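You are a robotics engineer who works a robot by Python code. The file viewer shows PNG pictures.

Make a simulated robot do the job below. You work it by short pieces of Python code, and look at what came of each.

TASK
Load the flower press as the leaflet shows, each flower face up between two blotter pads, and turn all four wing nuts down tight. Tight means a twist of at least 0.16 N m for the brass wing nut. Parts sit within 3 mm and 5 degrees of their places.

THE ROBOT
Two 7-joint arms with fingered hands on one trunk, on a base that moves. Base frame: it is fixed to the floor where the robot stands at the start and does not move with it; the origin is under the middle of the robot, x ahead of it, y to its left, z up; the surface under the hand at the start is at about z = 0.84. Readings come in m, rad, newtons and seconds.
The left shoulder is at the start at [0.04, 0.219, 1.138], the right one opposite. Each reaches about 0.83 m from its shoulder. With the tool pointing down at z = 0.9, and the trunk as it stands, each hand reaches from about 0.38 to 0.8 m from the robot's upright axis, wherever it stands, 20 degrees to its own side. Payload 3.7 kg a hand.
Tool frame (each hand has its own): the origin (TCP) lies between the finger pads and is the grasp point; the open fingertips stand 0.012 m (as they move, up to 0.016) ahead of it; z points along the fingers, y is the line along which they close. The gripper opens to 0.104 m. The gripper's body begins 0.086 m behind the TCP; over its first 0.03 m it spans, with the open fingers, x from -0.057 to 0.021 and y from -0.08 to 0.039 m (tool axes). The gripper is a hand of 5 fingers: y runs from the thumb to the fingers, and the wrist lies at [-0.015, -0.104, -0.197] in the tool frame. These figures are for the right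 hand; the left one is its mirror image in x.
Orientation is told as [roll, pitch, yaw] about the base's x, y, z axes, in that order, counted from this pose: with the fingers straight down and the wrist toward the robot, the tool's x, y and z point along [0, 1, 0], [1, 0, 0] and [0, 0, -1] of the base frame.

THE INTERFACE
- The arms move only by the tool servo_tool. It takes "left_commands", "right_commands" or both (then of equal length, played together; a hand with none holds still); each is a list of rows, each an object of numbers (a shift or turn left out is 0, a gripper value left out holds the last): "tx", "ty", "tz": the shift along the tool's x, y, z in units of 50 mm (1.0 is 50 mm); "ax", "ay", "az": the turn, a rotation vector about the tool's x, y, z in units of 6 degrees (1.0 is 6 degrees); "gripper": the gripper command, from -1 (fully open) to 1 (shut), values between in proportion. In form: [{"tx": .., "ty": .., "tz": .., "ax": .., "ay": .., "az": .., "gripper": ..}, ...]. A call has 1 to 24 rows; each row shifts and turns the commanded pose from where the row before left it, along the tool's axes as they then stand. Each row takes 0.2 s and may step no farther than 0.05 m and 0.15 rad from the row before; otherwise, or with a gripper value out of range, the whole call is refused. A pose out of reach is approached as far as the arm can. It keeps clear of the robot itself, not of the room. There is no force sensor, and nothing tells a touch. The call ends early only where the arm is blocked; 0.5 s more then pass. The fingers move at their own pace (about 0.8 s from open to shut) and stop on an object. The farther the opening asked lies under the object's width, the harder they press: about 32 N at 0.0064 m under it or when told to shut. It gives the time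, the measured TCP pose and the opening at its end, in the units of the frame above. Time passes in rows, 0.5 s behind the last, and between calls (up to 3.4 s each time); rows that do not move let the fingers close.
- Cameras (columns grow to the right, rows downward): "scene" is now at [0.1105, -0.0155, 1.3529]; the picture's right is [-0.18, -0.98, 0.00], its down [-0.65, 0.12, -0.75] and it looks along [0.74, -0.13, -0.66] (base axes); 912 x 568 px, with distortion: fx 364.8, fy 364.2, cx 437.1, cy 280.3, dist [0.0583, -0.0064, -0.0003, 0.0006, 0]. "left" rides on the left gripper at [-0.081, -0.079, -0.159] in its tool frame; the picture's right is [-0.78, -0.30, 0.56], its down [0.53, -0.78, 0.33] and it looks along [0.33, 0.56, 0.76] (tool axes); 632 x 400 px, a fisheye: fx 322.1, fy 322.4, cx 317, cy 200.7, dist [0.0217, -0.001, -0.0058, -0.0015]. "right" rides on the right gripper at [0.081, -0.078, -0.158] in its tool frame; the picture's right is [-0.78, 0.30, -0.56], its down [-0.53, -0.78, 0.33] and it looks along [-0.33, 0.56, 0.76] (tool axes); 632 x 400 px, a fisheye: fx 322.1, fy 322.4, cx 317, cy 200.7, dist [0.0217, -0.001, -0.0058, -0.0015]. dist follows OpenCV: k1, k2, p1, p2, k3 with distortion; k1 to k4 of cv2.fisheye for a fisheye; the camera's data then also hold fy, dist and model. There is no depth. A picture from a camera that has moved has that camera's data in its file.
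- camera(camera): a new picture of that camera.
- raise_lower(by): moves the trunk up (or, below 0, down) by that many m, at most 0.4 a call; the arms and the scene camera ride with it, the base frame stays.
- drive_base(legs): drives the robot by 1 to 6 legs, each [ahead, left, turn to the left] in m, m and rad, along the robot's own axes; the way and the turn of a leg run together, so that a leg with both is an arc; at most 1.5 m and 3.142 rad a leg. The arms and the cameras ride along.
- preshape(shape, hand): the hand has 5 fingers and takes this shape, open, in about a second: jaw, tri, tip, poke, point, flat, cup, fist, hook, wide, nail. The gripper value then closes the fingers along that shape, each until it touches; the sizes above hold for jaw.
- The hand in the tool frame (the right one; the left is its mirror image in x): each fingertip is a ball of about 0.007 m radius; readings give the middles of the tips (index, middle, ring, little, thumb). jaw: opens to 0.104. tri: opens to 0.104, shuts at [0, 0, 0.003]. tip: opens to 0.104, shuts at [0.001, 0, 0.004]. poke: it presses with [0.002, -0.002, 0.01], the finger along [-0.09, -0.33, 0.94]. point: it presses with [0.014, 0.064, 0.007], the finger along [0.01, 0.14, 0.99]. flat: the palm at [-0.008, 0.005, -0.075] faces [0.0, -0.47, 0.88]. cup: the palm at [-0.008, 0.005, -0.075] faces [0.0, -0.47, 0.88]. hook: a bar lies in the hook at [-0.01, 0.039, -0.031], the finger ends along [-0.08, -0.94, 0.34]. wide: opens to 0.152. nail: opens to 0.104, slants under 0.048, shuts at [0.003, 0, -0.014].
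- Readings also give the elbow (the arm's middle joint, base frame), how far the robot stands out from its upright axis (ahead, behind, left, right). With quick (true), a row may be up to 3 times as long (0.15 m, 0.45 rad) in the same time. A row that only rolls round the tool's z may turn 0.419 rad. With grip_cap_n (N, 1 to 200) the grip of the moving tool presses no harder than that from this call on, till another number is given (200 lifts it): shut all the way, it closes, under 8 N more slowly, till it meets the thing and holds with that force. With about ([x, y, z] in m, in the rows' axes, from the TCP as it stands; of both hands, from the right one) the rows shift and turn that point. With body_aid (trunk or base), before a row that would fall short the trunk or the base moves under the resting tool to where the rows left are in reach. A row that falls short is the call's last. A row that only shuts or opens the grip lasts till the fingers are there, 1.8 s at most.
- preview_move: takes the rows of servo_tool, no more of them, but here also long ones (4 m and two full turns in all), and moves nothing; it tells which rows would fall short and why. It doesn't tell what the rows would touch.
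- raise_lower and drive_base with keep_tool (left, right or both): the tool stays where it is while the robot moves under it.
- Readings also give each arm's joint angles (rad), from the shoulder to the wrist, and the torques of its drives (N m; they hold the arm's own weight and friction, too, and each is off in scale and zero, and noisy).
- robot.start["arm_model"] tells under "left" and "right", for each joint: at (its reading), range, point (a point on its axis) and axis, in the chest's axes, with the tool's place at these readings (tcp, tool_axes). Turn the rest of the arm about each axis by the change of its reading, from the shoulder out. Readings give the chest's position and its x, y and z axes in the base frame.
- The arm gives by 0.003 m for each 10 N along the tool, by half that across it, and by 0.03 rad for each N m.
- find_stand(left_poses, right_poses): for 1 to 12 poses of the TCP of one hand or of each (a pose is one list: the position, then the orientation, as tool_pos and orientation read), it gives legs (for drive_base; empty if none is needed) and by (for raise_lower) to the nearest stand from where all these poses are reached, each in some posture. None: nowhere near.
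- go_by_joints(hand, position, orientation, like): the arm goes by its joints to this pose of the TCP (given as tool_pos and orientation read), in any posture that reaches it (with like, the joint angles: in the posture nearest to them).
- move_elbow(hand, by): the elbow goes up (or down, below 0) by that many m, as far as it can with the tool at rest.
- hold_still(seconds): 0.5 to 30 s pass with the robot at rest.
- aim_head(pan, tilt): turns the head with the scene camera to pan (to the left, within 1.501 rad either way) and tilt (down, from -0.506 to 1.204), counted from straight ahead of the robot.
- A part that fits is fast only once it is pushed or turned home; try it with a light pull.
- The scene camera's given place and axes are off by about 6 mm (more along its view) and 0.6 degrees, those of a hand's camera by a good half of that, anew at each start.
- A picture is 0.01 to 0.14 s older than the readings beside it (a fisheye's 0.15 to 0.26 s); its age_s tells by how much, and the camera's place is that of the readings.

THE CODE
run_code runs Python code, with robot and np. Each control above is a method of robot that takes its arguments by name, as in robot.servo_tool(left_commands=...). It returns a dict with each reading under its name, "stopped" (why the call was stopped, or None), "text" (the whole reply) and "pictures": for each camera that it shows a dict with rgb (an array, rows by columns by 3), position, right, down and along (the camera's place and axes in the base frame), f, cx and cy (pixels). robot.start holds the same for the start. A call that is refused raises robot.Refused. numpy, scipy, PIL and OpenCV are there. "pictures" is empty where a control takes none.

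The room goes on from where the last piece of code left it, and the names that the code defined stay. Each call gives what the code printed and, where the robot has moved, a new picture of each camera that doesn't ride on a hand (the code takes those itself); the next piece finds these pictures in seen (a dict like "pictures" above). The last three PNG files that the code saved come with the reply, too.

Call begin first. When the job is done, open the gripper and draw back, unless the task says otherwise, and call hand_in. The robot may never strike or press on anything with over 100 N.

Request:
begin()

```text
The code runs in /workdir/runs/start0.
t: 0.0
left_tool_pos: [0.5496, 0.2715, 1.1256]
left_orientation: [0.0, 0.001, 0.001]
left_opening: 0.1039
left_shape: jaw
left_fingertips: [[-0.0057, 0.0584, 0.0032], [0.0111, 0.0593, 0.0036], [0.0278, 0.0603, -0.0006], [0.0428, 0.0571, -0.0195], [0.0005, -0.059, 0.0025]]
left_joint angles: [1.438, 0.744, -0.707, 1.625, 1.021, -1.833, 0.562]
left_joint torques: [15.38, 0.79, 4.46, 1.44, -0.18, 0.84, -0.1]
left_elbow: [0.2805, 0.4255, 1.1195]
right_tool_pos: [0.5089, -0.2013, 1.1128]
right_orientation: [-0.001, 0.001, 0.0]
right_opening: 0.1035
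right_shape: jaw
right_fingertips: [[0.0058, 0.0579, 0.0028], [-0.0113, 0.0593, 0.0039], [-0.0275, 0.0592, 0.0008], [-0.0432, 0.0566, -0.0182], [-0.0002, -0.0589, 0.0017]]
right_joint angles: [1.491, 0.721, -0.85, 1.841, -2.046, 1.866, -2.29]
right_joint torques: [15.25, -1.62, 5.36, 0.49, -0.43, -0.71, 0.0]
right_elbow: [0.2894, -0.4164, 1.1301]
trunk travel left (down, up): [-0.375, 0.096]
robot x, y, heading: [-0.0008, 0.0009, -0.001]
stands out: [0.626, 0.359, 0.504, 0.496]
chest position: [0.0022, -0.0009, 1.1367]
chest axes: [[1.0, 0.0, -0.0025], [0.0, 1.0, -0.0002], [0.0025, 0.0002, 1.0]]
head pan, tilt: [-0.178, 0.717]
at 0 s; pictures: scene
```

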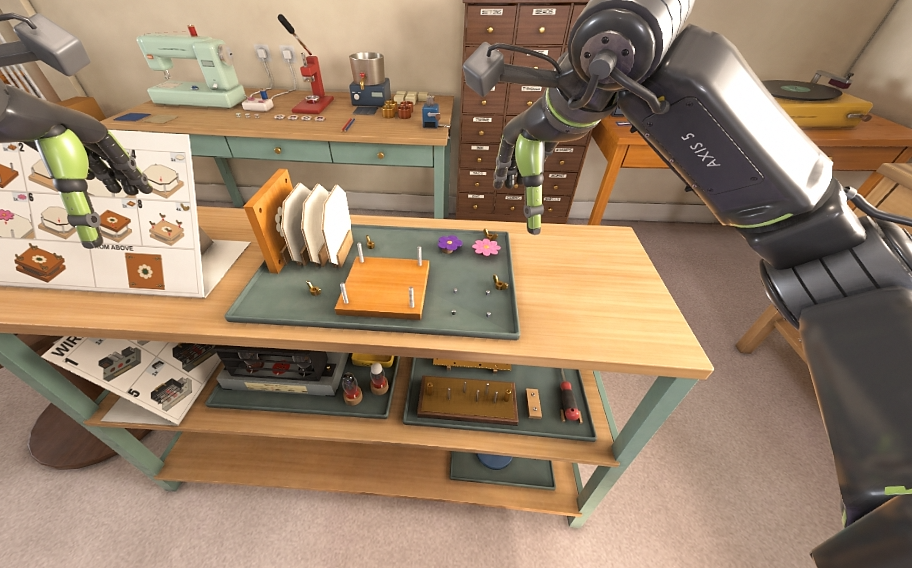

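```python
import json, cv2
from PIL import Image
print(robot.start.keys())
for k,v in robot.start.items():
    if k not in ('pictures','text'): print(k, v)
print({k:(v if k!='rgb' else v.shape) for k,v in robot.start['pictures']['scene'].items()})
for c in ['left','right']:
    r=robot.camera(camera=c)
    p=r['pictures'][c]
    print({k:(v if k!='rgb' else v.shape) for k,v in p.items()})
    Image.fromarray(p['rgb']).save(c+'.png')
print(r['text'])
print([m for m in dir(robot) if not m.startswith('_')])
```

```text
dict_keys(['stopped', 'text', 't', 'left_tool_pos', 'left_orientation', 'left_opening', 'left_shape', 'left_fingertips', 'left_joint angles', 'left_joint torques', 'left_elbow', 'right_tool_pos', 'right_orientation', 'right_opening', 'right_shape', 'right_fingertips', 'right_joint angles', 'right_joint torques', 'right_elbow', 'trunk travel left (down, up)', 'robot x, y, heading', 'stands out', 'chest position', 'chest axes', 'head pan, tilt', 'pictures', 'arm_model'])
stopped None
t 0.0
left_tool_pos [0.5496, 0.2715, 1.1256]
left_orientation [0.0, 0.001, 0.001]
left_opening 0.1039
left_shape jaw
left_fingertips [[-0.0057, 0.0584, 0.0032], [0.0111, 0.0593, 0.0036], [0.0278, 0.0603, -0.0006], [0.0428, 0.0571, -0.0195], [0.0005, -0.059, 0.0025]]
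left_joint angles [1.438, 0.744, -0.707, 1.625, 1.021, -1.833, 0.562]
left_joint torques [15.38, 0.79, 4.46, 1.44, -0.18, 0.84, -0.1]
left_elbow [0.2805, 0.4255, 1.1195]
right_tool_pos [0.5089, -0.2013, 1.1128]
right_orientation [-0.001, 0.001, 0.0]
right_opening 0.1035
right_shape jaw
right_fingertips [[0.0058, 0.0579, 0.0028], [-0.0113, 0.0593, 0.0039], [-0.0275, 0.0592, 0.0008], [-0.0432, 0.0566, -0.0182], [-0.0002, -0.0589, 0.0017]]
right_joint angles [1.491, 0.721, -0.85, 1.841, -2.046, 1.866, -2.29]
right_joint torques [15.25, -1.62, 5.36, 0.49, -0.43, -0.71, 0.0]
right_elbow [0.2894, -0.4164, 1.1301]
trunk travel left (down, up) [-0.375, 0.096]
robot x, y, heading [-0.0008, 0.0009, -0.001]
stands out [0.626, 0.359, 0.504, 0.496]
chest position [0.0022, -0.0009, 1.1367]
chest axes [[1.0, 0.0, -0.0025], [0.0, 1.0, -0.0002], [0.0025, 0.0002, 1.0]]
head pan, tilt [-0.178, 0.717]
arm_model {'left': {'at': [1.4378, 0.74316, -0.70721, 1.62508, 1.02119, -1.8326, 0.56147], 'range': [[-1.15192, 2.96706], [-0.40143, 2.56563], [-2.56563, 2.56563], [0.03491, 2.51327], [-2.86234, 2.86234], [-2.00713, 2.00713], [-3.00197, 3.00197]], 'point': [[0.0372, 0.1504, 0.0007], [0.0372, 0.2189, 0.0007], [0.1067, 0.2833, -0.0084], [0.2795, 0.424, -0.0157], [0.3409, 0.3887, 0.0488], [0.4394, 0.2863, 0.1883], [0.4726, 0.2863, 0.1445]], 'axis': [[0.0, -1.0, -0.0002], [0.1301, -0.0002, 0.9915], [-0.7301, -0.6766, 0.0956], [0.4255, -0.5596, -0.7112], [-0.4944, 0.5146, -0.7006], [-0.4242, -0.8463, -0.3223], [-0.6049, -0.0001, 0.7963]], 'slides': [False, False, False, False, False, False, False], 'tcp': [0.5446, 0.2713, -0.0085], 'tool_axes': [[0.0002, 1.0, 0.0002], [1.0, -0.0002, 0.0039], [0.0039, 0.0002, -1.0]]}, 'right': {'at': [1.49121, 0.72117, -0.8505, 1.8415, -2.04518, 1.86576, -2.289], 'range':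 [[-1.15192, 2.96706], [-0.40143, 2.56563], [-2.56563, 2.56563], [0.03491, 2.51327], [-2.86234, 2.86234], [-2.00713, 2.00713], [-3.00197, 3.00197]], 'point': [[0.0372, -0.1509, 0.0007], [0.0372, -0.2194, 0.0006], [0.1084, -0.2822, -0.0049], [0.2856, -0.4175, -0.0054], [0.3335, -0.3597, 0.0542], [0.3983, -0.2163, 0.1762], [0.4316, -0.2163, 0.1324]], 'axis': [[0.0, -1.0, -0.0002], [-0.0771, 0.0002, -0.997], [0.7488, -0.6602, -0.0581], [-0.3763, -0.4956, 0.7828], [0.3256, 0.7203, 0.6125], [-0.5997, 0.6581, -0.4552], [0.6048, 0.0003, -0.7964]], 'slides': [False, False, False, False, False, False, False], 'tcp': [0.5035, -0.2012, -0.0207], 'tool_axes': [[-0.0001, 1.0, 0.0003], [1.0, 0.0001, 0.0037], [0.0037, 0.0003, -1.0]]}}
{'position': array([ 0.1105, -0.0155,  1.3529]), 'right': array([-1.774e-01, -9.841e-01,  6.000e-04]), 'down': array([-0.6492,  0.1165, -0.7517]), 'along': array([ 0.7397, -0.1338, -0.6595]), 'f': 364.8, 'cx': 437.1, 'cy': 280.3, 'fy': 364.2, 'dist': array([ 0.0583, -0.0064, -0.0003,  0.0006,  0.    ]), 'model': 'radial', 'age_s': 0.044, 'rgb': (568, 912, 3)}
{'position': array([0.4734, 0.1909, 1.2846]), 'right': array([-0.2971, -0.7764, -0.5558]), 'down': array([-0.7775,  0.5346, -0.3311]), 'along': array([ 0.5542,  0.3338, -0.7625]), 'f': 322.1, 'cx': 317.0, 'cy': 200.7, 'fy': 322.4, 'dist': array([ 0.0217, -0.001 , -0.0058, -0.0015]), 'model': 'fisheye', 'age_s': 0.221, 'rgb': (400, 632, 3)}
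{'position': array([ 0.4311, -0.119 ,  1.2727]), 'right': array([ 0.297 , -0.7762,  0.556 ]), 'down': array([-0.7767, -0.5352, -0.3323]), 'along': array([ 0.5555, -0.3331, -0.7619]), 'f': 322.1, 'cx': 317.0, 'cy': 200.7, 'fy': 322.4, 'dist': array([ 0.0217, -0.001 , -0.0058, -0.0015]), 'model': 'fisheye', 'age_s': 0.24, 'rgb': (400, 632, 3)}
taken
['Refused', 'start']
at 0 s; pictures: left.png, right.png
```

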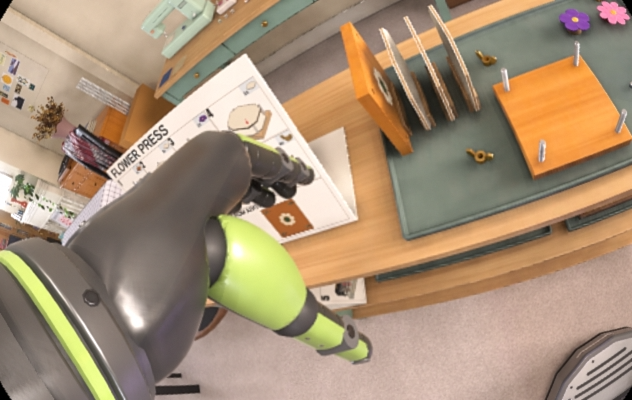

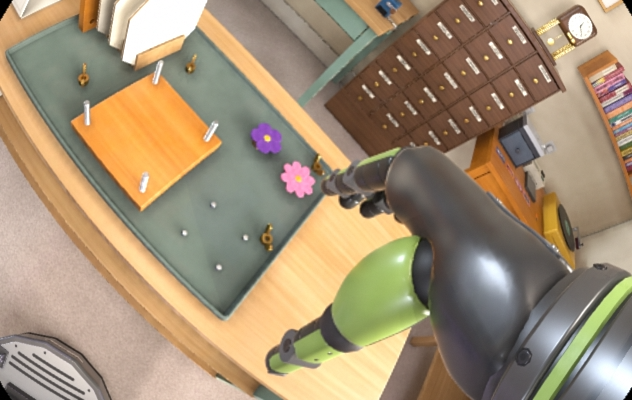

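```python
src = r'''
import numpy as np, cv2, json
from PIL import Image, ImageDraw
from scipy.spatial.transform import Rotation as Rot
np.set_printoptions(precision=4, suppress=True, linewidth=160)
R0=np.array([[0,1,0],[1,0,0],[0,0,-1.]]).T
def ori2R(o): return Rot.from_euler('xyz',o).as_matrix()@R0
def R2ori(R): return Rot.from_matrix(R@R0.T).as_euler('xyz')
S={'last':None}
def upd(r):
    if 'left_tool_pos' in r: S['last']=r
    return r
def pose(h,r=None):
    r=r or S['last']
    return np.array(r[h+'_tool_pos']), ori2R(r[h+'_orientation'])
def camM(p): return np.array([p['right'],p['down'],p['along']]).T
def Kof(p): return np.array([[p['f'],0,p['cx']],[0,p.get('fy',p['f']),p['cy']],[0,0,1.]])
def ray(p,uv):
    uv=np.array(uv,float).reshape(-1,1,2)
    if p['model']=='fisheye': n=cv2.fisheye.undistortPoints(uv,Kof(p),np.array(p['dist'],float))
    else: n=cv2.undistortPoints(uv,Kof(p),np.array(p['dist'],float))
    n=n.reshape(-1,2); d=np.c_[n,np.ones(len(n))]@camM(p).T
    return d/np.linalg.norm(d,axis=1)[:,None]
def onz(p,uv,z):
    d=ray(p,uv); o=np.array(p['position'])
    q=o+d*((z-o[2])/d[:,2])[:,None]
    return q[0] if len(q)==1 else q
def proj(p,X):
    X=np.array(X,float).reshape(-1,3); c=(X-p['position'])@camM(p)
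    if p['model']=='fisheye':
        r=np.hypot(c[:,0],c[:,1]); th=np.arctan2(r,c[:,2]); k=p['dist']
        td=th*(1+k[0]*th**2+k[1]*th**4+k[2]*th**6+k[3]*th**8)
        u=np.c_[p['f']*td*c[:,0]/r+p['cx'],p['fy']*td*c[:,1]/r+p['cy']]
    else: u=cv2.projectPoints(c.reshape(-1,1,3),np.zeros(3),np.zeros(3),Kof(p),np.array(p['dist'],float))[0].reshape(-1,2)
    return u[0] if len(u)==1 else u
def tri(obs):
    A=np.zeros((3,3));b=np.zeros(3)
    for p,uv in obs:
        d=ray(p,uv)[0];M=np.eye(3)-np.outer(d,d);A+=M;b+=M@p['position']
    X=np.linalg.solve(A,b)
    return X,[np.round(proj(p,X)-uv,1) for p,uv in obs]
def crop(p,box,s=4,name='crop.png',grid=True,marks=None):
    im=p['rgb'] if isinstance(p,dict) else p
    x0,y0,x1,y1=[int(v) for v in box]
    x0=max(x0,0);y0=max(y0,0);x1=min(x1,im.shape[1]);y1=min(y1,im.shape[0])
    I=Image.fromarray(im[y0:y1,x0:x1]).resize((int((x1-x0)*s),int((y1-y0)*s)),Image.BICUBIC)
    d=ImageDraw.Draw(I)
    if grid:
        st=10 if s>=5 else 20
        for x in range((x0//st+1)*st,x1,st):
            X=(x-x0+.5)*s; d.line([X,0,X,8],fill=(255,255,0)); d.text((X+2,8),str(x),fill=(255,255,0))
        for y in range((y0//st+1)*st,y1,st):
            Y=(y-y0+.5)*s; d.line([0,Y,8,Y],fill=(255,255,0)); d.text((10,Y-5),str(y),fill=(255,255,0))
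    if marks is not None:
        for u,v in np.array(marks).reshape(-1,2):
            X=(u-x0+.5)*s;Y=(v-y0+.5)*s
            d.line([X-5,Y,X+5,Y],fill=(255,0,0));d.line([X,Y-5,X,Y+5],fill=(255,0,0))
    if name: I.save(name)
    return I
def snap(c,save=True):
    p=robot.camera(camera=c)['pictures'][c]
    if save: Image.fromarray(p['rgb']).save(c+'.png')
    return p
def show(r=None,hs=('left','right')):
    r=r or S['last']
    print('t',r['t'],'stopped',r['stopped'])
    for h in hs: print(h,r[h+'_tool_pos'],r[h+'_orientation'],'open',r[h+'_opening'],'q',r[h+'_joint angles'],'tq',r[h+'_joint torques'])
'''
open('lib.py','w').write(src); exec(src)
upd(robot.start)
r=upd(robot.aim_head(pan=0.55,tilt=0.6))
print(r['text'])
```

```text
t: 1.5
left_tool_pos: [0.5498, 0.2719, 1.1254]
left_orientation: [0.0, 0.001, 0.001]
left_opening: 0.1039
left_shape: jaw
left_fingertips: [[-0.0057, 0.0584, 0.0032], [0.0111, 0.0593, 0.0036], [0.0278, 0.0603, -0.0006], [0.0428, 0.0571, -0.0195], [0.0005, -0.059, 0.0025]]
left_joint angles: [1.438, 0.744, -0.707, 1.623, 1.021, -1.833, 0.56]
left_joint torques: [15.35, 0.61, 4.31, 1.47, -0.12, 0.81, -0.08]
left_elbow: [0.2805, 0.4255, 1.1195]
right_tool_pos: [0.5091, -0.2008, 1.1127]
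right_orientation: [-0.001, 0.001, 0.0]
right_opening: 0.1035
right_shape: jaw
right_fingertips: [[0.0058, 0.0579, 0.0028], [-0.0113, 0.0593, 0.0039], [-0.0275, 0.0592, 0.0008], [-0.0432, 0.0566, -0.0182], [-0.0002, -0.0589, 0.0017]]
right_joint angles: [1.492, 0.719, -0.852, 1.84, -2.046, 1.866, -2.29]
right_joint torques: [15.66, -1.5, 5.57, 0.81, -0.44, -0.65, 0.02]
right_elbow: [0.2872, -0.4177, 1.1311]
trunk travel left (down, up): [-0.375, 0.096]
robot x, y, heading: [-0.0008, 0.0009, -0.001]
stands out: [0.627, 0.359, 0.504, 0.495]
chest position: [0.0022, -0.0008, 1.1367]
chest axes: [[1.0, 0.0, -0.0025], [0.0, 1.0, -0.0002], [0.0025, 0.0002, 1.0]]
head pan, tilt: [0.552, 0.6]
at 1 s; pictures: scene
```

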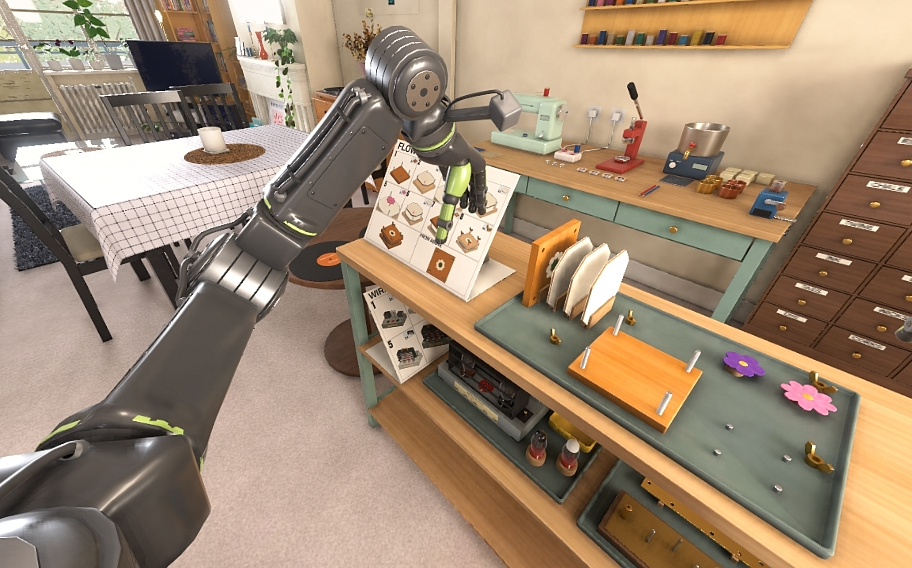

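```python
src2 = r'''
def mkrows(p0,Ra,p1,Rb,step=0.03,astep=0.12,n=None,grip=None):
    rv=Rot.from_matrix(Ra.T@Rb).as_rotvec(); dp=np.array(p1)-p0
    n=n or max(1,int(np.ceil(max(np.linalg.norm(dp)/step,np.linalg.norm(rv)/astep))))
    rows=[];R=Ra.copy();dR=Rot.from_rotvec(rv/n).as_matrix()
    for i in range(n):
        t=R.T@dp/n/0.05;a=rv/n/np.radians(6)
        row=dict(tx=t[0],ty=t[1],tz=t[2],ax=a[0],ay=a[1],az=a[2])
        row={k:float(v) for k,v in row.items()}
        if grip is not None: row['gripper']=float(grip)
        rows.append(row);R=R@dR
    return rows
def play(h,rows,**kw):
    for i in range(0,len(rows),24):
        r=upd(robot.servo_tool(**{h+'_commands':rows[i:i+24]},**kw))
        if r['stopped']:
            print('STOPPED',r['stopped']); break
    return r
def goto(h,p1,Rb=None,step=0.03,astep=0.12,grip=None,n=None,v=True,**kw):
    p0,Ra=pose(h)
    if Rb is None: Rb=Ra
    r=play(h,mkrows(p0,Ra,p1,Rb,step,astep,n,grip),**kw)
    p,R=pose(h)
    if v: print(h,'at',p,'err mm',np.round((p-p1)*1000,1),'ang',np.round(np.degrees(Rot.from_matrix(R@Rb.T).as_rotvec()),1),'open',r[h+'_opening'])
    return r
def prev(h,p1,Rb=None,p0=None,Ra=None):
    if p0 is None: p0,Ra=pose(h)
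    if Rb is None: Rb=Ra
    rows=mkrows(p0,Ra,p1,Rb,0.045,0.14)
    if len(rows)>24: rows=mkrows(p0,Ra,p1,Rb,n=24)
    return robot.preview_move(**{h+'_commands':rows})['text']
def gval(w): return float(np.clip(1-2*w/0.104,-1,1))
def grip(h,g,**kw):
    r=play(h,[{'gripper':float(g)}],**kw); print(h,'open',r[h+'_opening']); return r
CAM={'left':(np.array([-0.081,-0.079,-0.159]),np.array([[-0.7764,-0.2971,0.5558],[0.5346,-0.7775,0.3311],[0.3338,0.5542,0.7625]]).T),
     'right':(np.array([0.081,-0.078,-0.158]),np.array([[-0.7762,0.297,-0.556],[-0.5352,-0.7767,0.3323],[-0.3331,0.5555,0.7619]]).T)}
def Rx(a): return Rot.from_euler('x',a,degrees=True).as_matrix()
def Ry(a): return Rot.from_euler('y',a,degrees=True).as_matrix()
def Rz(a): return Rot.from_euler('z',a,degrees=True).as_matrix()
'''
open('lib.py','a').write(src2); exec(src2)
p0=robot.start['pictures']['scene'];p1=seen['scene']
print('leaflet bottom',onz(p1,[[364,238],[466,301]],0.84))
print('leaflet top R',tri([(p0,(187,134)),(p1,(520,175))]))
print('leaflet bot R',tri([(p0,(204,297)),(p1,(466,301))]))
for n,a,b in [('stud FL',(343,284),(587,348)),('stud FR',(412,288),(668,393)),('BR',(419,247),(698,351)),('BL',(358,243),(621,316))]:
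    print(n,tri([(p0,a),(p1,b)]))
print('tray',onz(p0,[[226,320],[519,337],[508,232]],0.85))
print('table',onz(p0,[[0,326],[712,372],[633,227],[200,207]],0.84))
crop(p0,(220,160,540,350),4,'a.png')
crop(p1,(460,200,880,480),3,'b.png')
```

```text
leaflet bottom [[0.8293 0.7571 0.84  ]
 [0.7139 0.346  0.84  ]]
leaflet top R (array([0.8586, 0.3049, 1.1043]), [array([0.1, 0.6]), array([ 0.2, -0.5])])
leaflet bot R (array([0.7343, 0.3553, 0.8244]), [array([0. , 0.6]), array([ 0.3, -0.5])])
stud FL (array([0.6653, 0.0705, 0.8758]), [array([0. , 0.6]), array([ 0.3, -0.6])])
stud FR (array([ 0.6301, -0.0603,  0.8759]), [array([0. , 0.6]), array([ 0.3, -0.7])])
BR (array([ 0.721 , -0.0878,  0.9057]), [array([0. , 0.2]), array([ 0.2, -0.3])])
BL (array([0.7427, 0.0351, 0.9139]), [array([0., 1.]), array([ 0.5, -1. ])])
tray [[ 0.6342  0.2822  0.85  ]
 [ 0.499  -0.2331  0.85  ]
 [ 0.8209 -0.3206  0.85  ]]
table [[ 0.7013  0.6623  0.84  ]
 [ 0.3857 -0.5166  0.84  ]
 [ 0.7986 -0.6387  0.84  ]
 [ 1.0917  0.4534  0.84  ]]
at 1 s; pictures: a.png, b.png
```

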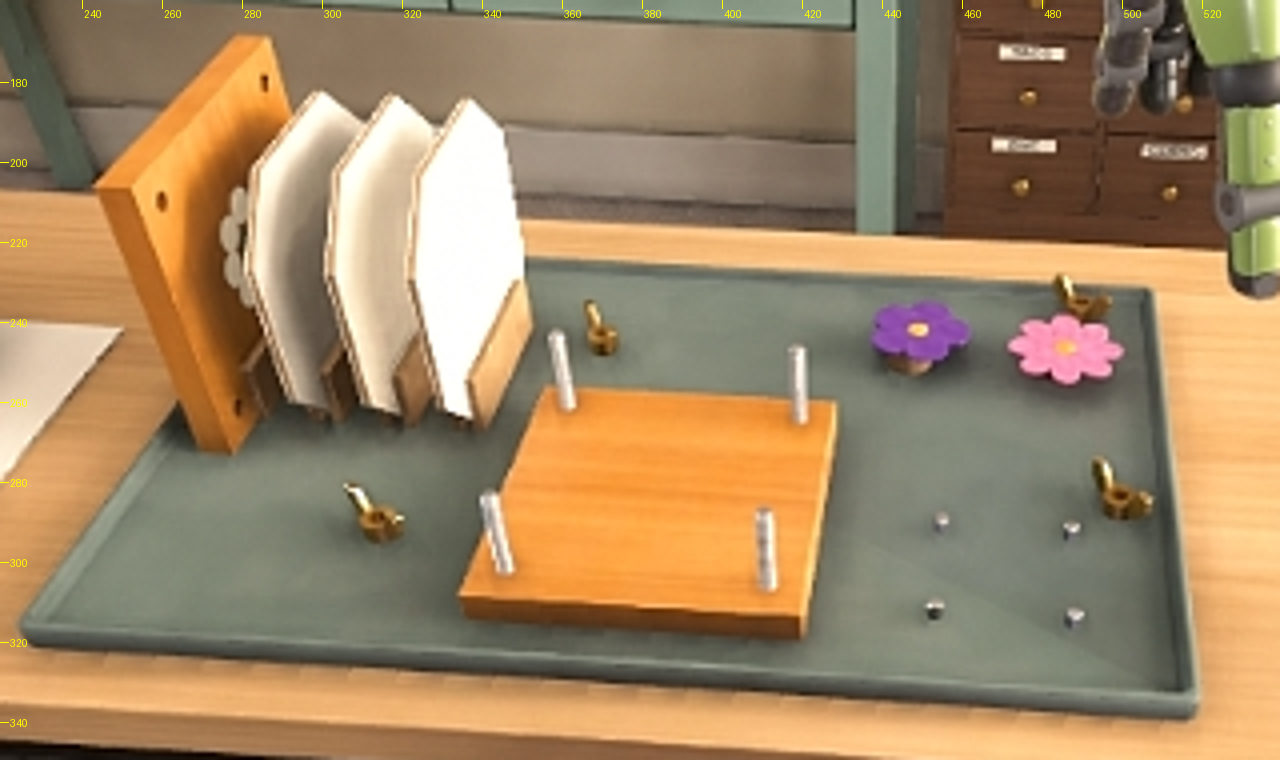

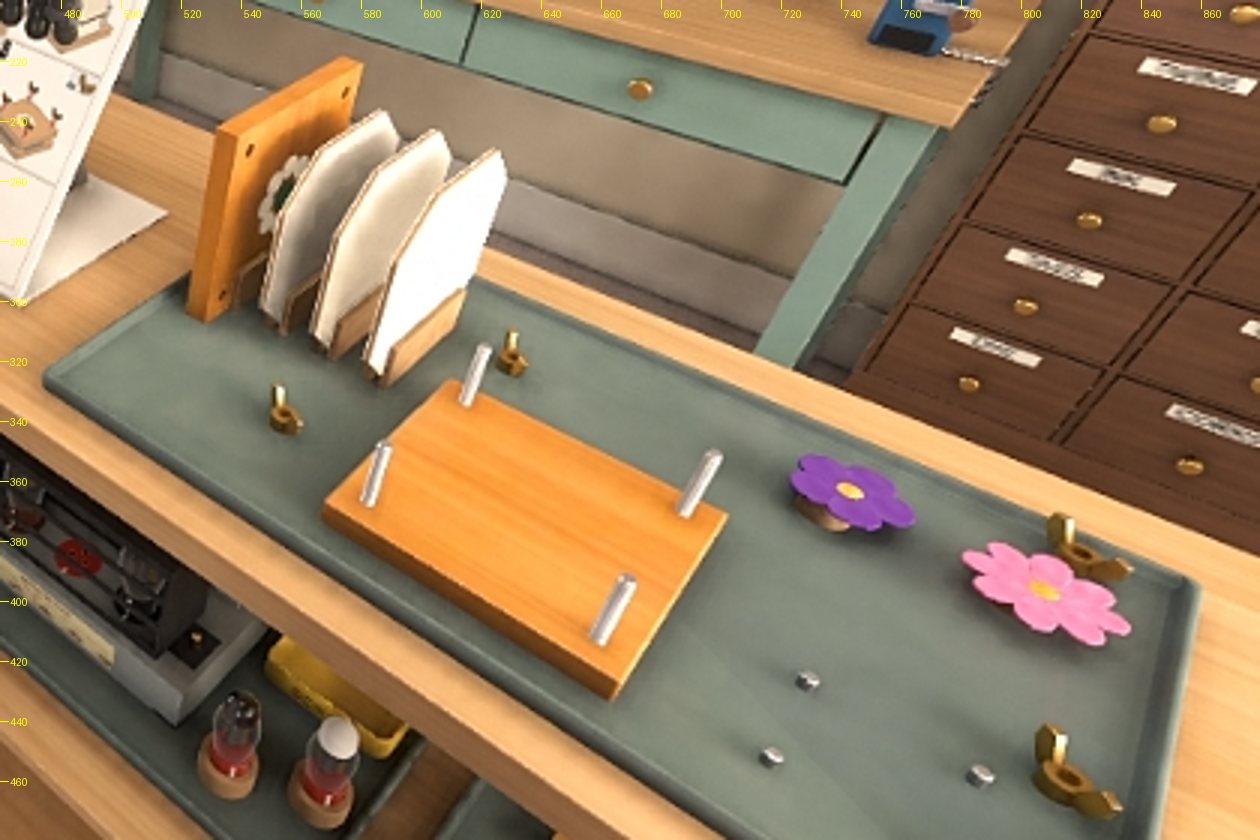

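```python
src3=r'''
FISH=dict(f=322.1,fy=322.4,cx=317.0,cy=200.7,dist=np.array([0.0217,-0.001,-0.0058,-0.0015]),model='fisheye')
def vcam(h,p,R):
    o,M=CAM[h];W=R@M
    return dict(FISH,position=np.array(p)+R@o,right=W[:,0],down=W[:,1],along=W[:,2])
'''
open('lib.py','a').write(src3); exec(src3)
L=np.array([[0.83,0.757,0.84],[0.714,0.346,0.84],[0.84,0.31,1.1],[0.95,0.72,1.1]])
for pos,o in [((0.58,0.62,1.0),(0,-20,0)),((0.58,0.66,1.0),(0,-25,-20)),((0.56,0.66,1.0),(20,-25,-20)),((0.56,0.66,1.02),(30,-25,-15)),((0.56,0.62,1.02),(30,-25,-30))]:
    R=ori2R(np.radians(o));c=vcam('left',pos,R)
    print(pos,o,c['position'],proj(c,L).round().tolist())
    print(prev('left',pos,R))
```

```text
(0.58, 0.62, 1.0) (0, -20, 0) [0.4514 0.539  1.1224] [[300.0, 229.0], [575.0, 113.0], [453.0, -101.0], [208.0, 74.0]]
every row is in reach
left fingertips at the last pose, as now bent (base frame): [[0.635, 0.614, 1.018], [0.637, 0.631, 1.018], [0.636, 0.648, 1.022], [0.627, 0.663, 1.039], [0.525, 0.62, 0.979]]
(0.58, 0.66, 1.0) (0, -25, -20) [0.4219 0.6314 1.1107] [[290.0, 275.0], [525.0, 107.0], [395.0, -49.0], [183.0, 128.0]]
left hand would fall short: row 10 (row 10: the arm is stretched; short by 0.032 m and 0.035 rad; no clear posture reaches the last pose from here; it does with the base 0.071 m ahead and 0.071 to the left; it does with the tool turned by [0.454, -0.157, 0.227] rad about the base axes; with body_aid the robot looks for a place from which the rows are in reach)
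left fingertips at the last pose, as now bent (base frame): [[0.628, 0.636, 1.023], [0.635, 0.651, 1.023], [0.64, 0.667, 1.027], [0.635, 0.685, 1.043], [0.53, 0.678, 0.974]]
(0.56, 0.66, 1.0) (20, -25, -20) [0.3998 0.5795 1.0769] [[349.0, 247.0], [547.0, 32.0], [367.0, -93.0], [223.0, 132.0]]
every row is in reach
left fingertips at the last pose, as now bent (base frame): [[0.61, 0.637, 1.021], [0.614, 0.652, 1.026], [0.616, 0.667, 1.035], [0.607, 0.678, 1.055], [0.511, 0.678, 0.974]]
(0.56, 0.66, 1.02) (30, -25, -15) [0.4124 0.5446 1.0747] [[395.0, 223.0], [585.0, -9.0], [372.0, -129.0], [260.0, 117.0]]
every row is in reach
left fingertips at the last pose, as now bent (base frame): [[0.612, 0.642, 1.041], [0.613, 0.657, 1.048], [0.613, 0.67, 1.059], [0.601, 0.677, 1.08], [0.509, 0.674, 0.995]]
(0.56, 0.62, 1.02) (30, -25, -30) [0.3876 0.5467 1.0747] [[367.0, 286.0], [524.0, 45.0], [330.0, -46.0], [232.0, 192.0]]
every row is in reach
left fingertips at the last pose, as now bent (base frame): [[0.605, 0.589, 1.041], [0.611, 0.603, 1.048], [0.614, 0.616, 1.059], [0.604, 0.626, 1.08], [0.515, 0.647, 0.995]]
at 1 s; pictures: scene
```

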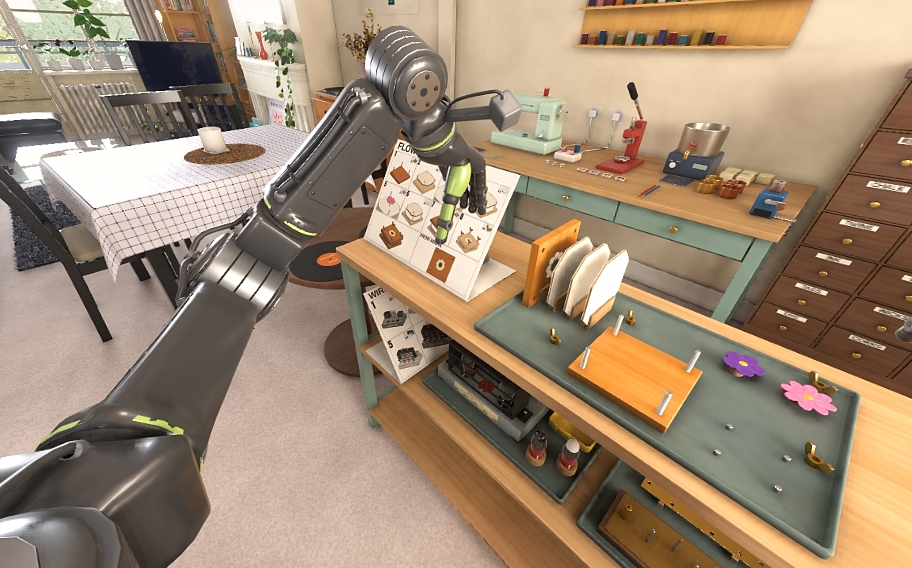

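```python
best=[]
import itertools
for x,y,z,ro,pi,ya in itertools.product([0.62,0.66,0.69],[0.5,0.55,0.6],[0.98,1.03,1.08],[-20,0,20],[-30,-45,-60],[-30,-15,0,15]):
    if np.linalg.norm(np.array([x,y,z])-[0.04,0.219,1.138])>0.77: continue
    R=ori2R(np.radians([ro,pi,ya]));c=vcam('left',(x,y,z),R)
    u=proj(c,L)
    if u[:,0].max()<625 and u[:,1].min()>5 and u[:,1].max()<395:
        best.append((u[:,0].min(),x,y,z,ro,pi,ya,u.round().tolist(),c['position']))
best.sort(key=lambda t:-t[0])
for b in best[:6]: print(b); print(prev('left',b[1:4],ori2R(np.radians(b[4:7])))[:100])
```

```text
(np.float64(297.74567443354164), 0.62, 0.5, 0.98, 0, -60, 15, [[327.0, 340.0], [618.0, 272.0], [482.0, 5.0], [298.0, 181.0]], array([0.4698, 0.3759, 0.9911]))
every row is in reach
left fingertips at the last pose, as now bent (base frame): [[0.652, 0.502, 1.
(np.float64(294.8906676834758), 0.62, 0.5, 1.08, 0, -45, 15, [[342.0, 336.0], [610.0, 316.0], [519.0, 43.0], [295.0, 183.0]], array([0.4784, 0.3782, 1.1366]))
every row is in reach
left fingertips at the last pose, as now bent (base frame): [[0.663, 0.505, 1.
(np.float64(290.57034086966786), 0.62, 0.6, 1.08, -20, -45, 15, [[317.0, 350.0], [613.0, 322.0], [561.0, 85.0], [291.0, 176.0]], array([0.4507, 0.5321, 1.1494]))
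every row is in reach
left fingertips at the last pose, as now bent (base frame): [[0.661, 0.604, 1.
(np.float64(284.7663237211205), 0.66, 0.5, 1.08, 0, -45, 15, [[335.0, 353.0], [619.0, 346.0], [528.0, 42.0], [285.0, 192.0]], array([0.5184, 0.3782, 1.1366]))
every row is in reach
left fingertips at the last pose, as now bent (base frame): [[0.703, 0.505, 1.
(np.float64(278.4006742804681), 0.62, 0.6, 1.03, -20, -45, 15, [[304.0, 327.0], [616.0, 289.0], [548.0, 46.0], [278.0, 148.0]], array([0.4507, 0.5321, 1.0994]))
every row is in reach
left fingertips at the last pose, as now bent (base frame): [[0.661, 0.604, 1.
(np.float64(276.71207824615624), 0.62, 0.55, 1.03, -20, -60, 15, [[291.0, 381.0], [610.0, 331.0], [521.0, 90.0], [277.0, 209.0]], array([0.4393, 0.4791, 1.0501]))
every row is in reach
left fingertips at the last pose, as now bent (base frame): [[0.65, 0.551, 1.0
at 1 s; pictures: scene
```

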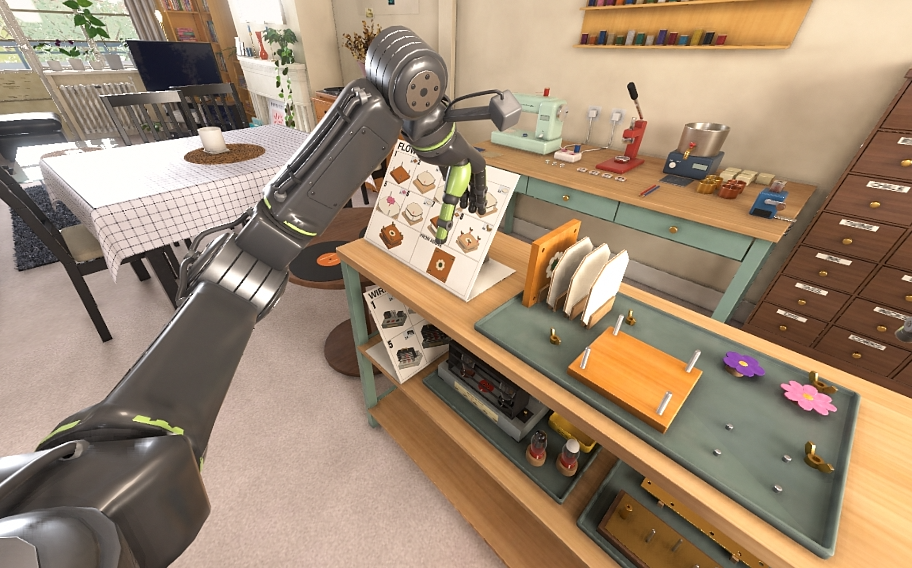

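```python
goto('left',(0.64,0.58,1.06),ori2R(np.radians([-15,-45,15])))
pl=snap('left',False)
crop(pl,(250,0,632,400),3,'a.png',grid=False)
```

```text
left at [0.6386 0.5783 1.0593] err mm [-1.4 -1.7 -0.7] ang [-0.2  0.2 -0.1] open 0.1036
at 5 s; pictures: scene, a.png
```

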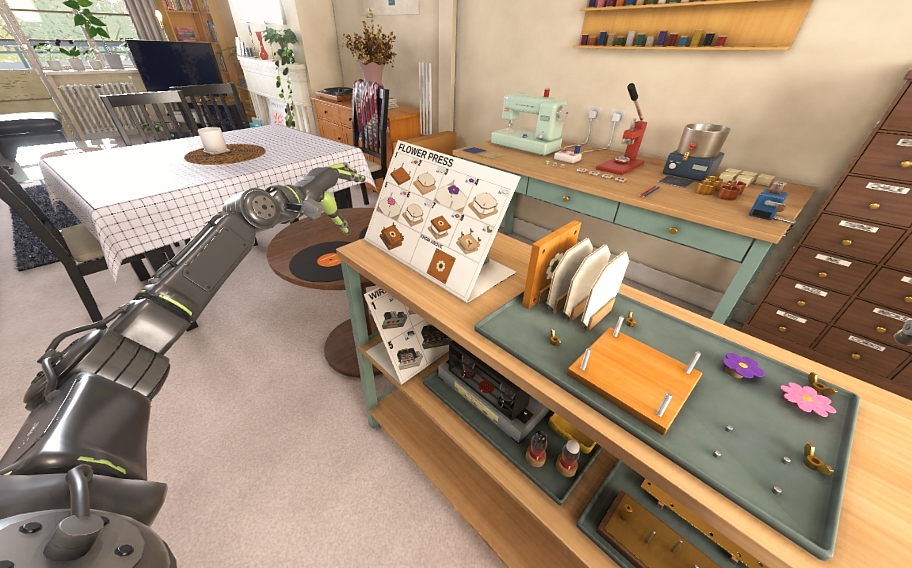

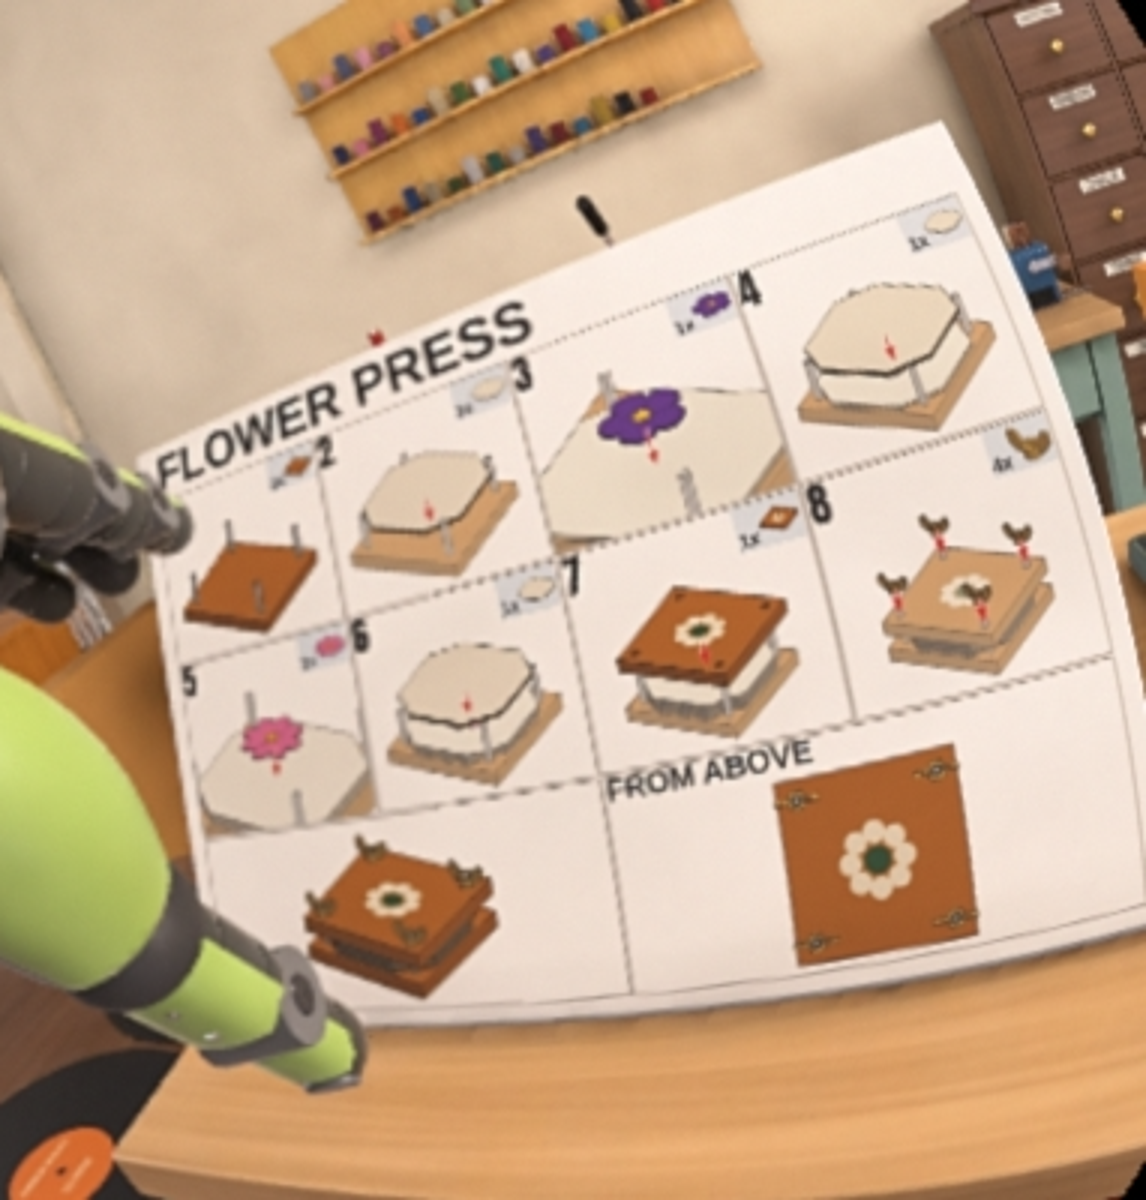

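```python
goto('left',(0.45,0.30,1.14),ori2R([0,0,0]))
goto('right',(0.45,-0.28,1.14),ori2R([0,0,0]))
th=np.radians(-14.8)
U=np.array([np.cos(th),np.sin(th),0]);V=np.array([-np.sin(th),np.cos(th),0])
r=upd(robot.drive_base(legs=[[0,0,float(th)],[0.09,0.15,0]]))
print(r['text'])
r=upd(robot.aim_head(pan=0,tilt=0.8))
```

```text
left at [0.4504 0.2983 1.1409] err mm [ 0.4 -1.7  0.9] ang [ 0.5 -0.3  0.1] open 0.1036
right at [ 0.4476 -0.2818  1.1434] err mm [-2.4 -1.8  3.4] ang [-0.1  0.1  0. ] open 0.1035
t: 12.7
left_tool_pos: [0.6334, 0.2936, 1.1402]
left_orientation: [0.005, -0.005, -0.253]
left_opening: 0.1036
left_shape: jaw
left_fingertips: [[-0.0057, 0.0584, 0.0032], [0.0111, 0.0593, 0.0036], [0.0278, 0.0603, -0.0006], [0.0428, 0.0571, -0.0195], [0.0005, -0.059, 0.0025]]
left_joint angles: [1.457, 1.009, -0.667, 1.955, 1.279, -1.908, 0.714]
left_joint torques: [12.31, 1.0, 4.45, -0.17, -0.15, 0.65, -0.02]
left_elbow: [0.4574, 0.5269, 1.1314]
right_tool_pos: [0.4862, -0.2688, 1.1438]
right_orientation: [0.0, 0.003, -0.252]
right_opening: 0.1035
right_shape: jaw
right_fingertips: [[0.0058, 0.0579, 0.0028], [-0.0113, 0.0593, 0.0039], [-0.0275, 0.0592, 0.0008], [-0.0432, 0.0566, -0.0182], [-0.0002, -0.0589, 0.0017]]
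right_joint angles: [1.627, 1.042, -0.885, 1.962, -1.78, 1.824, -2.349]
right_joint torques: [12.74, -1.81, 5.37, -0.04, -0.29, -0.62, 0.05]
right_elbow: [0.2054, -0.409, 1.1571]
trunk travel left (down, up): [-0.373, 0.098]
robot x, y, heading: [0.1214, 0.1144, -0.252]
stands out: [0.526, 0.36, 0.56, 0.562]
chest position: [0.1256, 0.1155, 1.1356]
chest axes: [[0.9682, -0.2501, -0.0018], [0.2501, 0.9682, -0.0004], [0.0018, -0.0001, 1.0]]
head pan, tilt: [0.552, 0.6]
at 14 s; pictures: scene
```

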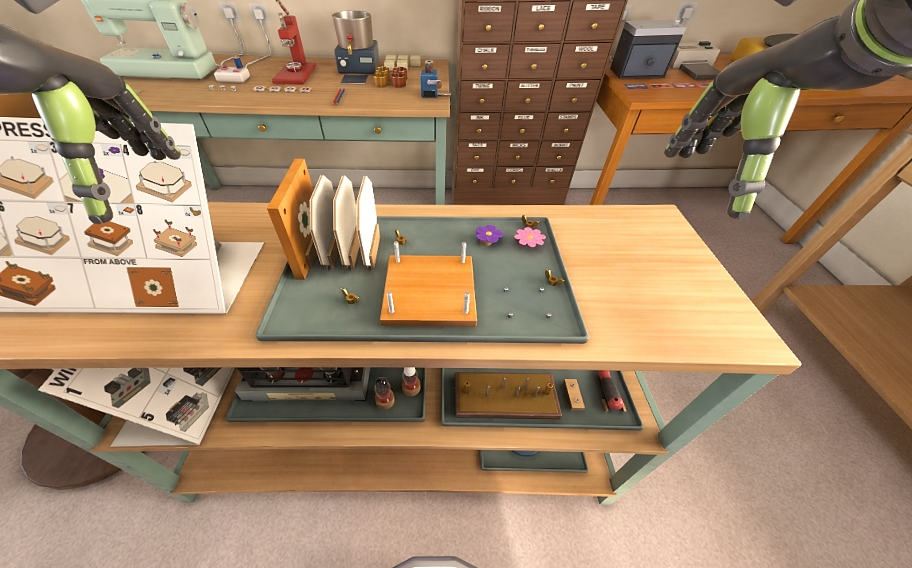

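```python
src4=r'''
WO=np.array([0.1214,0.1144,0]);WR=Rot.from_euler('z',-0.252).as_matrix()
def b2w(p): return (np.array(p)-WO)@WR
def w2b(p): return np.array(p)@WR.T+WO
def pose(h,r=None):
    r=r or S['last']
    return b2w(r[h+'_tool_pos']), WR.T@ori2R(r[h+'_orientation'])
def toW(p):
    q=dict(p);q['position']=b2w(p['position'])
    for k in ('right','down','along'): q[k]=np.array(p[k])@WR
    return q
PICS=[]
def snap(c,save=False):
    p=toW(robot.camera(camera=c)['pictures'][c]);p['cam']=c
    if c!='scene': p['tool']=pose(c)
    p['id']=len(PICS);PICS.append(p)
    if save: Image.fromarray(p['rgb']).save(c+'.png')
    return p
def O(r=0,p=0,y=0): return ori2R(np.radians([r,p,y]))
def where(h):
    p,R=pose(h);r=S['last'];print(h,p,np.degrees(R2ori(R)).round(1),'open',r[h+'_opening'],'q',r[h+'_joint angles'])
'''
open('lib.py','a').write(src4); exec(src4)
ps=snap('scene')
where('left');where('right')
Lw=b2w(L);print(Lw)
print('press',onz(ps,[[380,320],[477,321],[472,256],[388,256]],0.857))
print('tray',onz(ps,[[257,337],[588,339],[546,217]],0.85))
print('table',onz(ps,[[0,359],[800,366],[675,206],[220,203]],0.84))
print('leaflet',onz(ps,[[0,311],[224,313]],0.84))
crop(ps,(250,140,600,350),3.6,'a.png')
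```

```text
left [0.4508 0.2994 1.141 ] [ 0.3 -0.3 -0.1] open 0.1036 q [1.457, 1.009, -0.667, 1.953, 1.279, -1.908, 0.712]
right [ 0.4497 -0.2799  1.1435] [-0.   0.1 -0. ] open 0.1035 q [1.627, 1.042, -0.885, 1.96, -1.78, 1.822, -2.351]
[[0.526  0.799  0.84  ]
 [0.5161 0.372  0.84  ]
 [0.6471 0.3686 1.1   ]
 [0.6514 0.7931 1.1   ]]
press [[ 0.489   0.0963  0.857 ]
 [ 0.4865 -0.0667  0.857 ]
 [ 0.6494 -0.0695  0.857 ]
 [ 0.6497  0.0976  0.857 ]]
tray [[ 0.461   0.2923  0.85  ]
 [ 0.4557 -0.2437  0.85  ]
 [ 0.7876 -0.2457  0.85  ]]
table [[ 0.4333  0.6619  0.84  ]
 [ 0.417  -0.546   0.84  ]
 [ 0.8391 -0.5544  0.84  ]
 [ 0.8548  0.5134  0.84  ]]
leaflet [[0.5275 0.7364 0.84  ]
 [0.5196 0.3718 0.84  ]]
at 14 s; pictures: a.png
```

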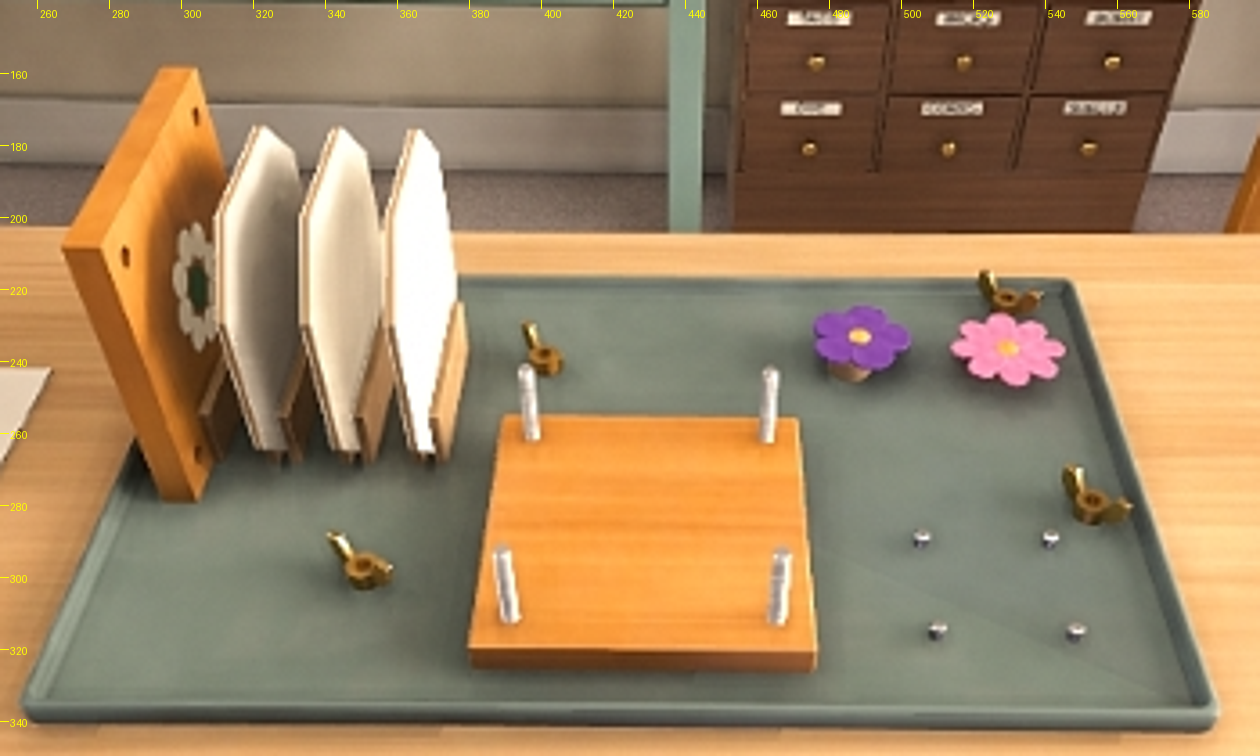

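```python
src5=r'''
AM=robot.start['arm_model']
def chestT(r=None):
    r=r or S['last']
    return b2w(r['chest position']), WR.T@np.array(r['chest axes']).T
def fk(h,q,full=False):
    m=AM[h];R=np.eye(3);t=np.zeros(3);P=[];A=[]
    for i in range(7):
        a=np.array(m['axis'][i]);pt=np.array(m['point'][i])
        P.append(R@pt+t);A.append(R@a)
        Ri=Rot.from_rotvec(a/np.linalg.norm(a)*(q[i]-m['at'][i])).as_matrix()
        t=t+R@(pt-Ri@pt);R=R@Ri
    p=R@np.array(m['tcp'])+t;Rt=R@np.array(m['tool_axes']).T
    return (p,Rt,np.array(P),np.array(A)) if full else (p,Rt)
def jac(h,q):
    p,R,P,A=fk(h,q,True)
    return np.vstack([np.cross(A,p-P).T,A.T]),p,R,P
def ik(h,pw,Rw,q0=None,dz=0,it=60,margin=0.03):
    c,C=chestT();c=c+[0,0,dz]
    pt=C.T@(np.array(pw)-c);Rt=C.T@Rw
    q=np.array(S['last'][h+'_joint angles'] if q0 is None else q0,float)
    rg=np.array(AM[h]['range']);lo=rg[:,0]+margin;hi=rg[:,1]-margin
    for k in range(it):
        J,p,R,P=jac(h,q)
        e=np.r_[pt-p,0.3*Rot.from_matrix(Rt@R.T).as_rotvec()];J[3:]*=0.3
        if np.linalg.norm(e)<2e-4: break
        w=np.ones(7)
        for _ in range(3):
            Jw=J*w;dq=w*(Jw.T@np.linalg.solve(Jw@Jw.T+1e-4*np.eye(6),e))
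            bad=((q<=lo+1e-6)&(dq<0))|((q>=hi-1e-6)&(dq>0))
            if not bad.any(): break
            w[bad]=0
        dq*=min(1,0.4/max(np.abs(dq).max(),1e-9))
        q=np.clip(q+dq,lo,hi)
    return q,np.linalg.norm(e),(C@P.T).T+c
'''
open('lib.py','a').write(src5); exec(src5)
print(S['last']['chest axes'],S['last']['robot x, y, heading'])
c,C=chestT();print(c,C)
for h in ('left','right'):
    p,R=fk(h,S['last'][h+'_joint angles']);print(C@p+c,pose(h)[0], C.T@p+c)
```

```text
[[0.9682, -0.2502, -0.0016], [0.2502, 0.9682, 0.0], [0.0015, -0.0004, 1.0]] [0.1213, 0.1143, -0.252]
[0.0035 0.0016 1.1356] [[ 1.      0.0009  0.0016]
 [-0.0009  1.     -0.    ]
 [-0.0016  0.      1.    ]]
[0.4489 0.3    1.142 ] [0.4508 0.2994 1.141 ] [0.4483 0.3008 1.1434]
[ 0.4468 -0.2804  1.1457] [ 0.4497 -0.2799  1.1435] [ 0.4473 -0.2796  1.1471]
at 14 s; pictures: none, as the robot has not moved
```

```python
nL=np.array([-0.897,0,0.441]);PL=np.array([0.52,0.5,0.84])
handpts=np.array([[x,y,z] for x in(-0.024,0.058) for y in(-0.068,0.074) for z in(-0.129,0.011)])
rng=np.random.default_rng(0)
def search(T):
    out=[]
    for i in range(6000):
        o=[rng.uniform(-50,40),rng.uniform(-60,10),rng.uniform(-40,60)]
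        R=O(*o);uv=(rng.uniform(380,540),rng.uniform(70,250));d=rng.uniform(0.17,0.27)
        c=vcam('left',np.zeros(3),R);dv=ray(c,uv)[0]
        if -dv@nL<0.93: continue
        p=T-dv*d-c['position']
        H=p+handpts@R.T
        if ((H-PL)@nL).min()<0.035 or H[:,2].min()<0.89: continue
        out.append((d,p,o,uv))
    out.sort(key=lambda t:t[0]);res=[]
    for d,p,o,uv in out[:40]:
        q,e,P=ik('left',p,O(*o),margin=0.1)
        if e<1e-3 and P[:,2].min()>0.95: res.append((d,p,np.round(o),np.round(uv),q.round(2)))
    return res
A3=search(np.array([0.615,0.535,1.03]));A5=search(np.array([0.58,0.74,0.96]))
for a in A3[:4]+A5[:4]: print(a)
```

```text
(0.1809120698628926, array([0.5439, 0.6494, 1.029 ]), array([-13., -53.,  46.]), array([537., 160.]), array([ 1.04,  1.54, -1.29,  1.61, -0.33, -0.73,  2.1 ]))
(0.1922546597750055, array([0.5388, 0.6335, 1.0475]), array([ -6., -47.,  42.]), array([522., 182.]), array([ 0.92,  1.56, -1.02,  1.69,  0.04, -0.77,  1.66]))
(0.19308556330243354, array([0.5134, 0.6306, 1.0052]), array([ -9., -31.,  47.]), array([514., 110.]), array([ 0.84,  1.58, -0.91,  1.69,  0.46, -0.84,  1.45]))
(0.20361734597287018, array([0.5312, 0.6377, 1.0466]), array([ 16., -46.,  18.]), array([493., 118.]), array([ 0.98,  1.61, -1.1 ,  1.68,  0.02, -0.61,  1.44]))
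(0.20638069010843835, array([0.5027, 0.8385, 0.9853]), array([-29., -48.,  59.]), array([531., 248.]), array([ 0.5 ,  1.03,  0.35,  0.69, -1.46,  0.29,  2.37]))
(0.20787529464107074, array([0.4883, 0.8441, 0.9725]), array([ 10., -39.,  24.]), array([497., 113.]), array([ 1.65,  1.36, -2.16,  0.63,  0.59,  0.23,  1.23]))
(0.20842208127042916, array([0.5174, 0.8283, 1.0358]), array([ 31., -47.,   3.]), array([524., 184.]), array([ 1.19,  1.41, -1.3 ,  0.73,  0.41,  0.23,  0.82]))
(0.2124251497913827, array([0.5026, 0.8366, 1.0235]), array([ 32., -33.,   7.]), array([501., 123.]), array([ 1.04,  1.38, -0.89,  0.75,  1.71, -0.3 , -0.81]))
at 14 s; pictures: none, as the robot has not moved
```

```python
goto('left',(0.45,0.62,1.10),O(-6,-40,40))
goto('left',(0.53,0.634,1.048),O(-6,-47,42))
pl3=snap('left')
crop(pl3,(300,0,632,400),3,'a.png',grid=False)
where('left')
```

```text
left at [0.4502 0.6208 1.0985] err mm [ 0.2  0.8 -1.5] ang [ 0.2 -0.1 -0.2] open 0.1036
left at [0.5321 0.636  1.0464] err mm [ 2.1  2.  -1.6] ang [-0.1  0.2  0.3] open 0.1036
left [0.5321 0.636  1.0464] [ -6.  -46.8  42.2] open 0.1036 q [1.114, 1.59, -1.223, 1.726, 0.028, -0.789, 1.695]
at 18 s; pictures: scene, a.png
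```

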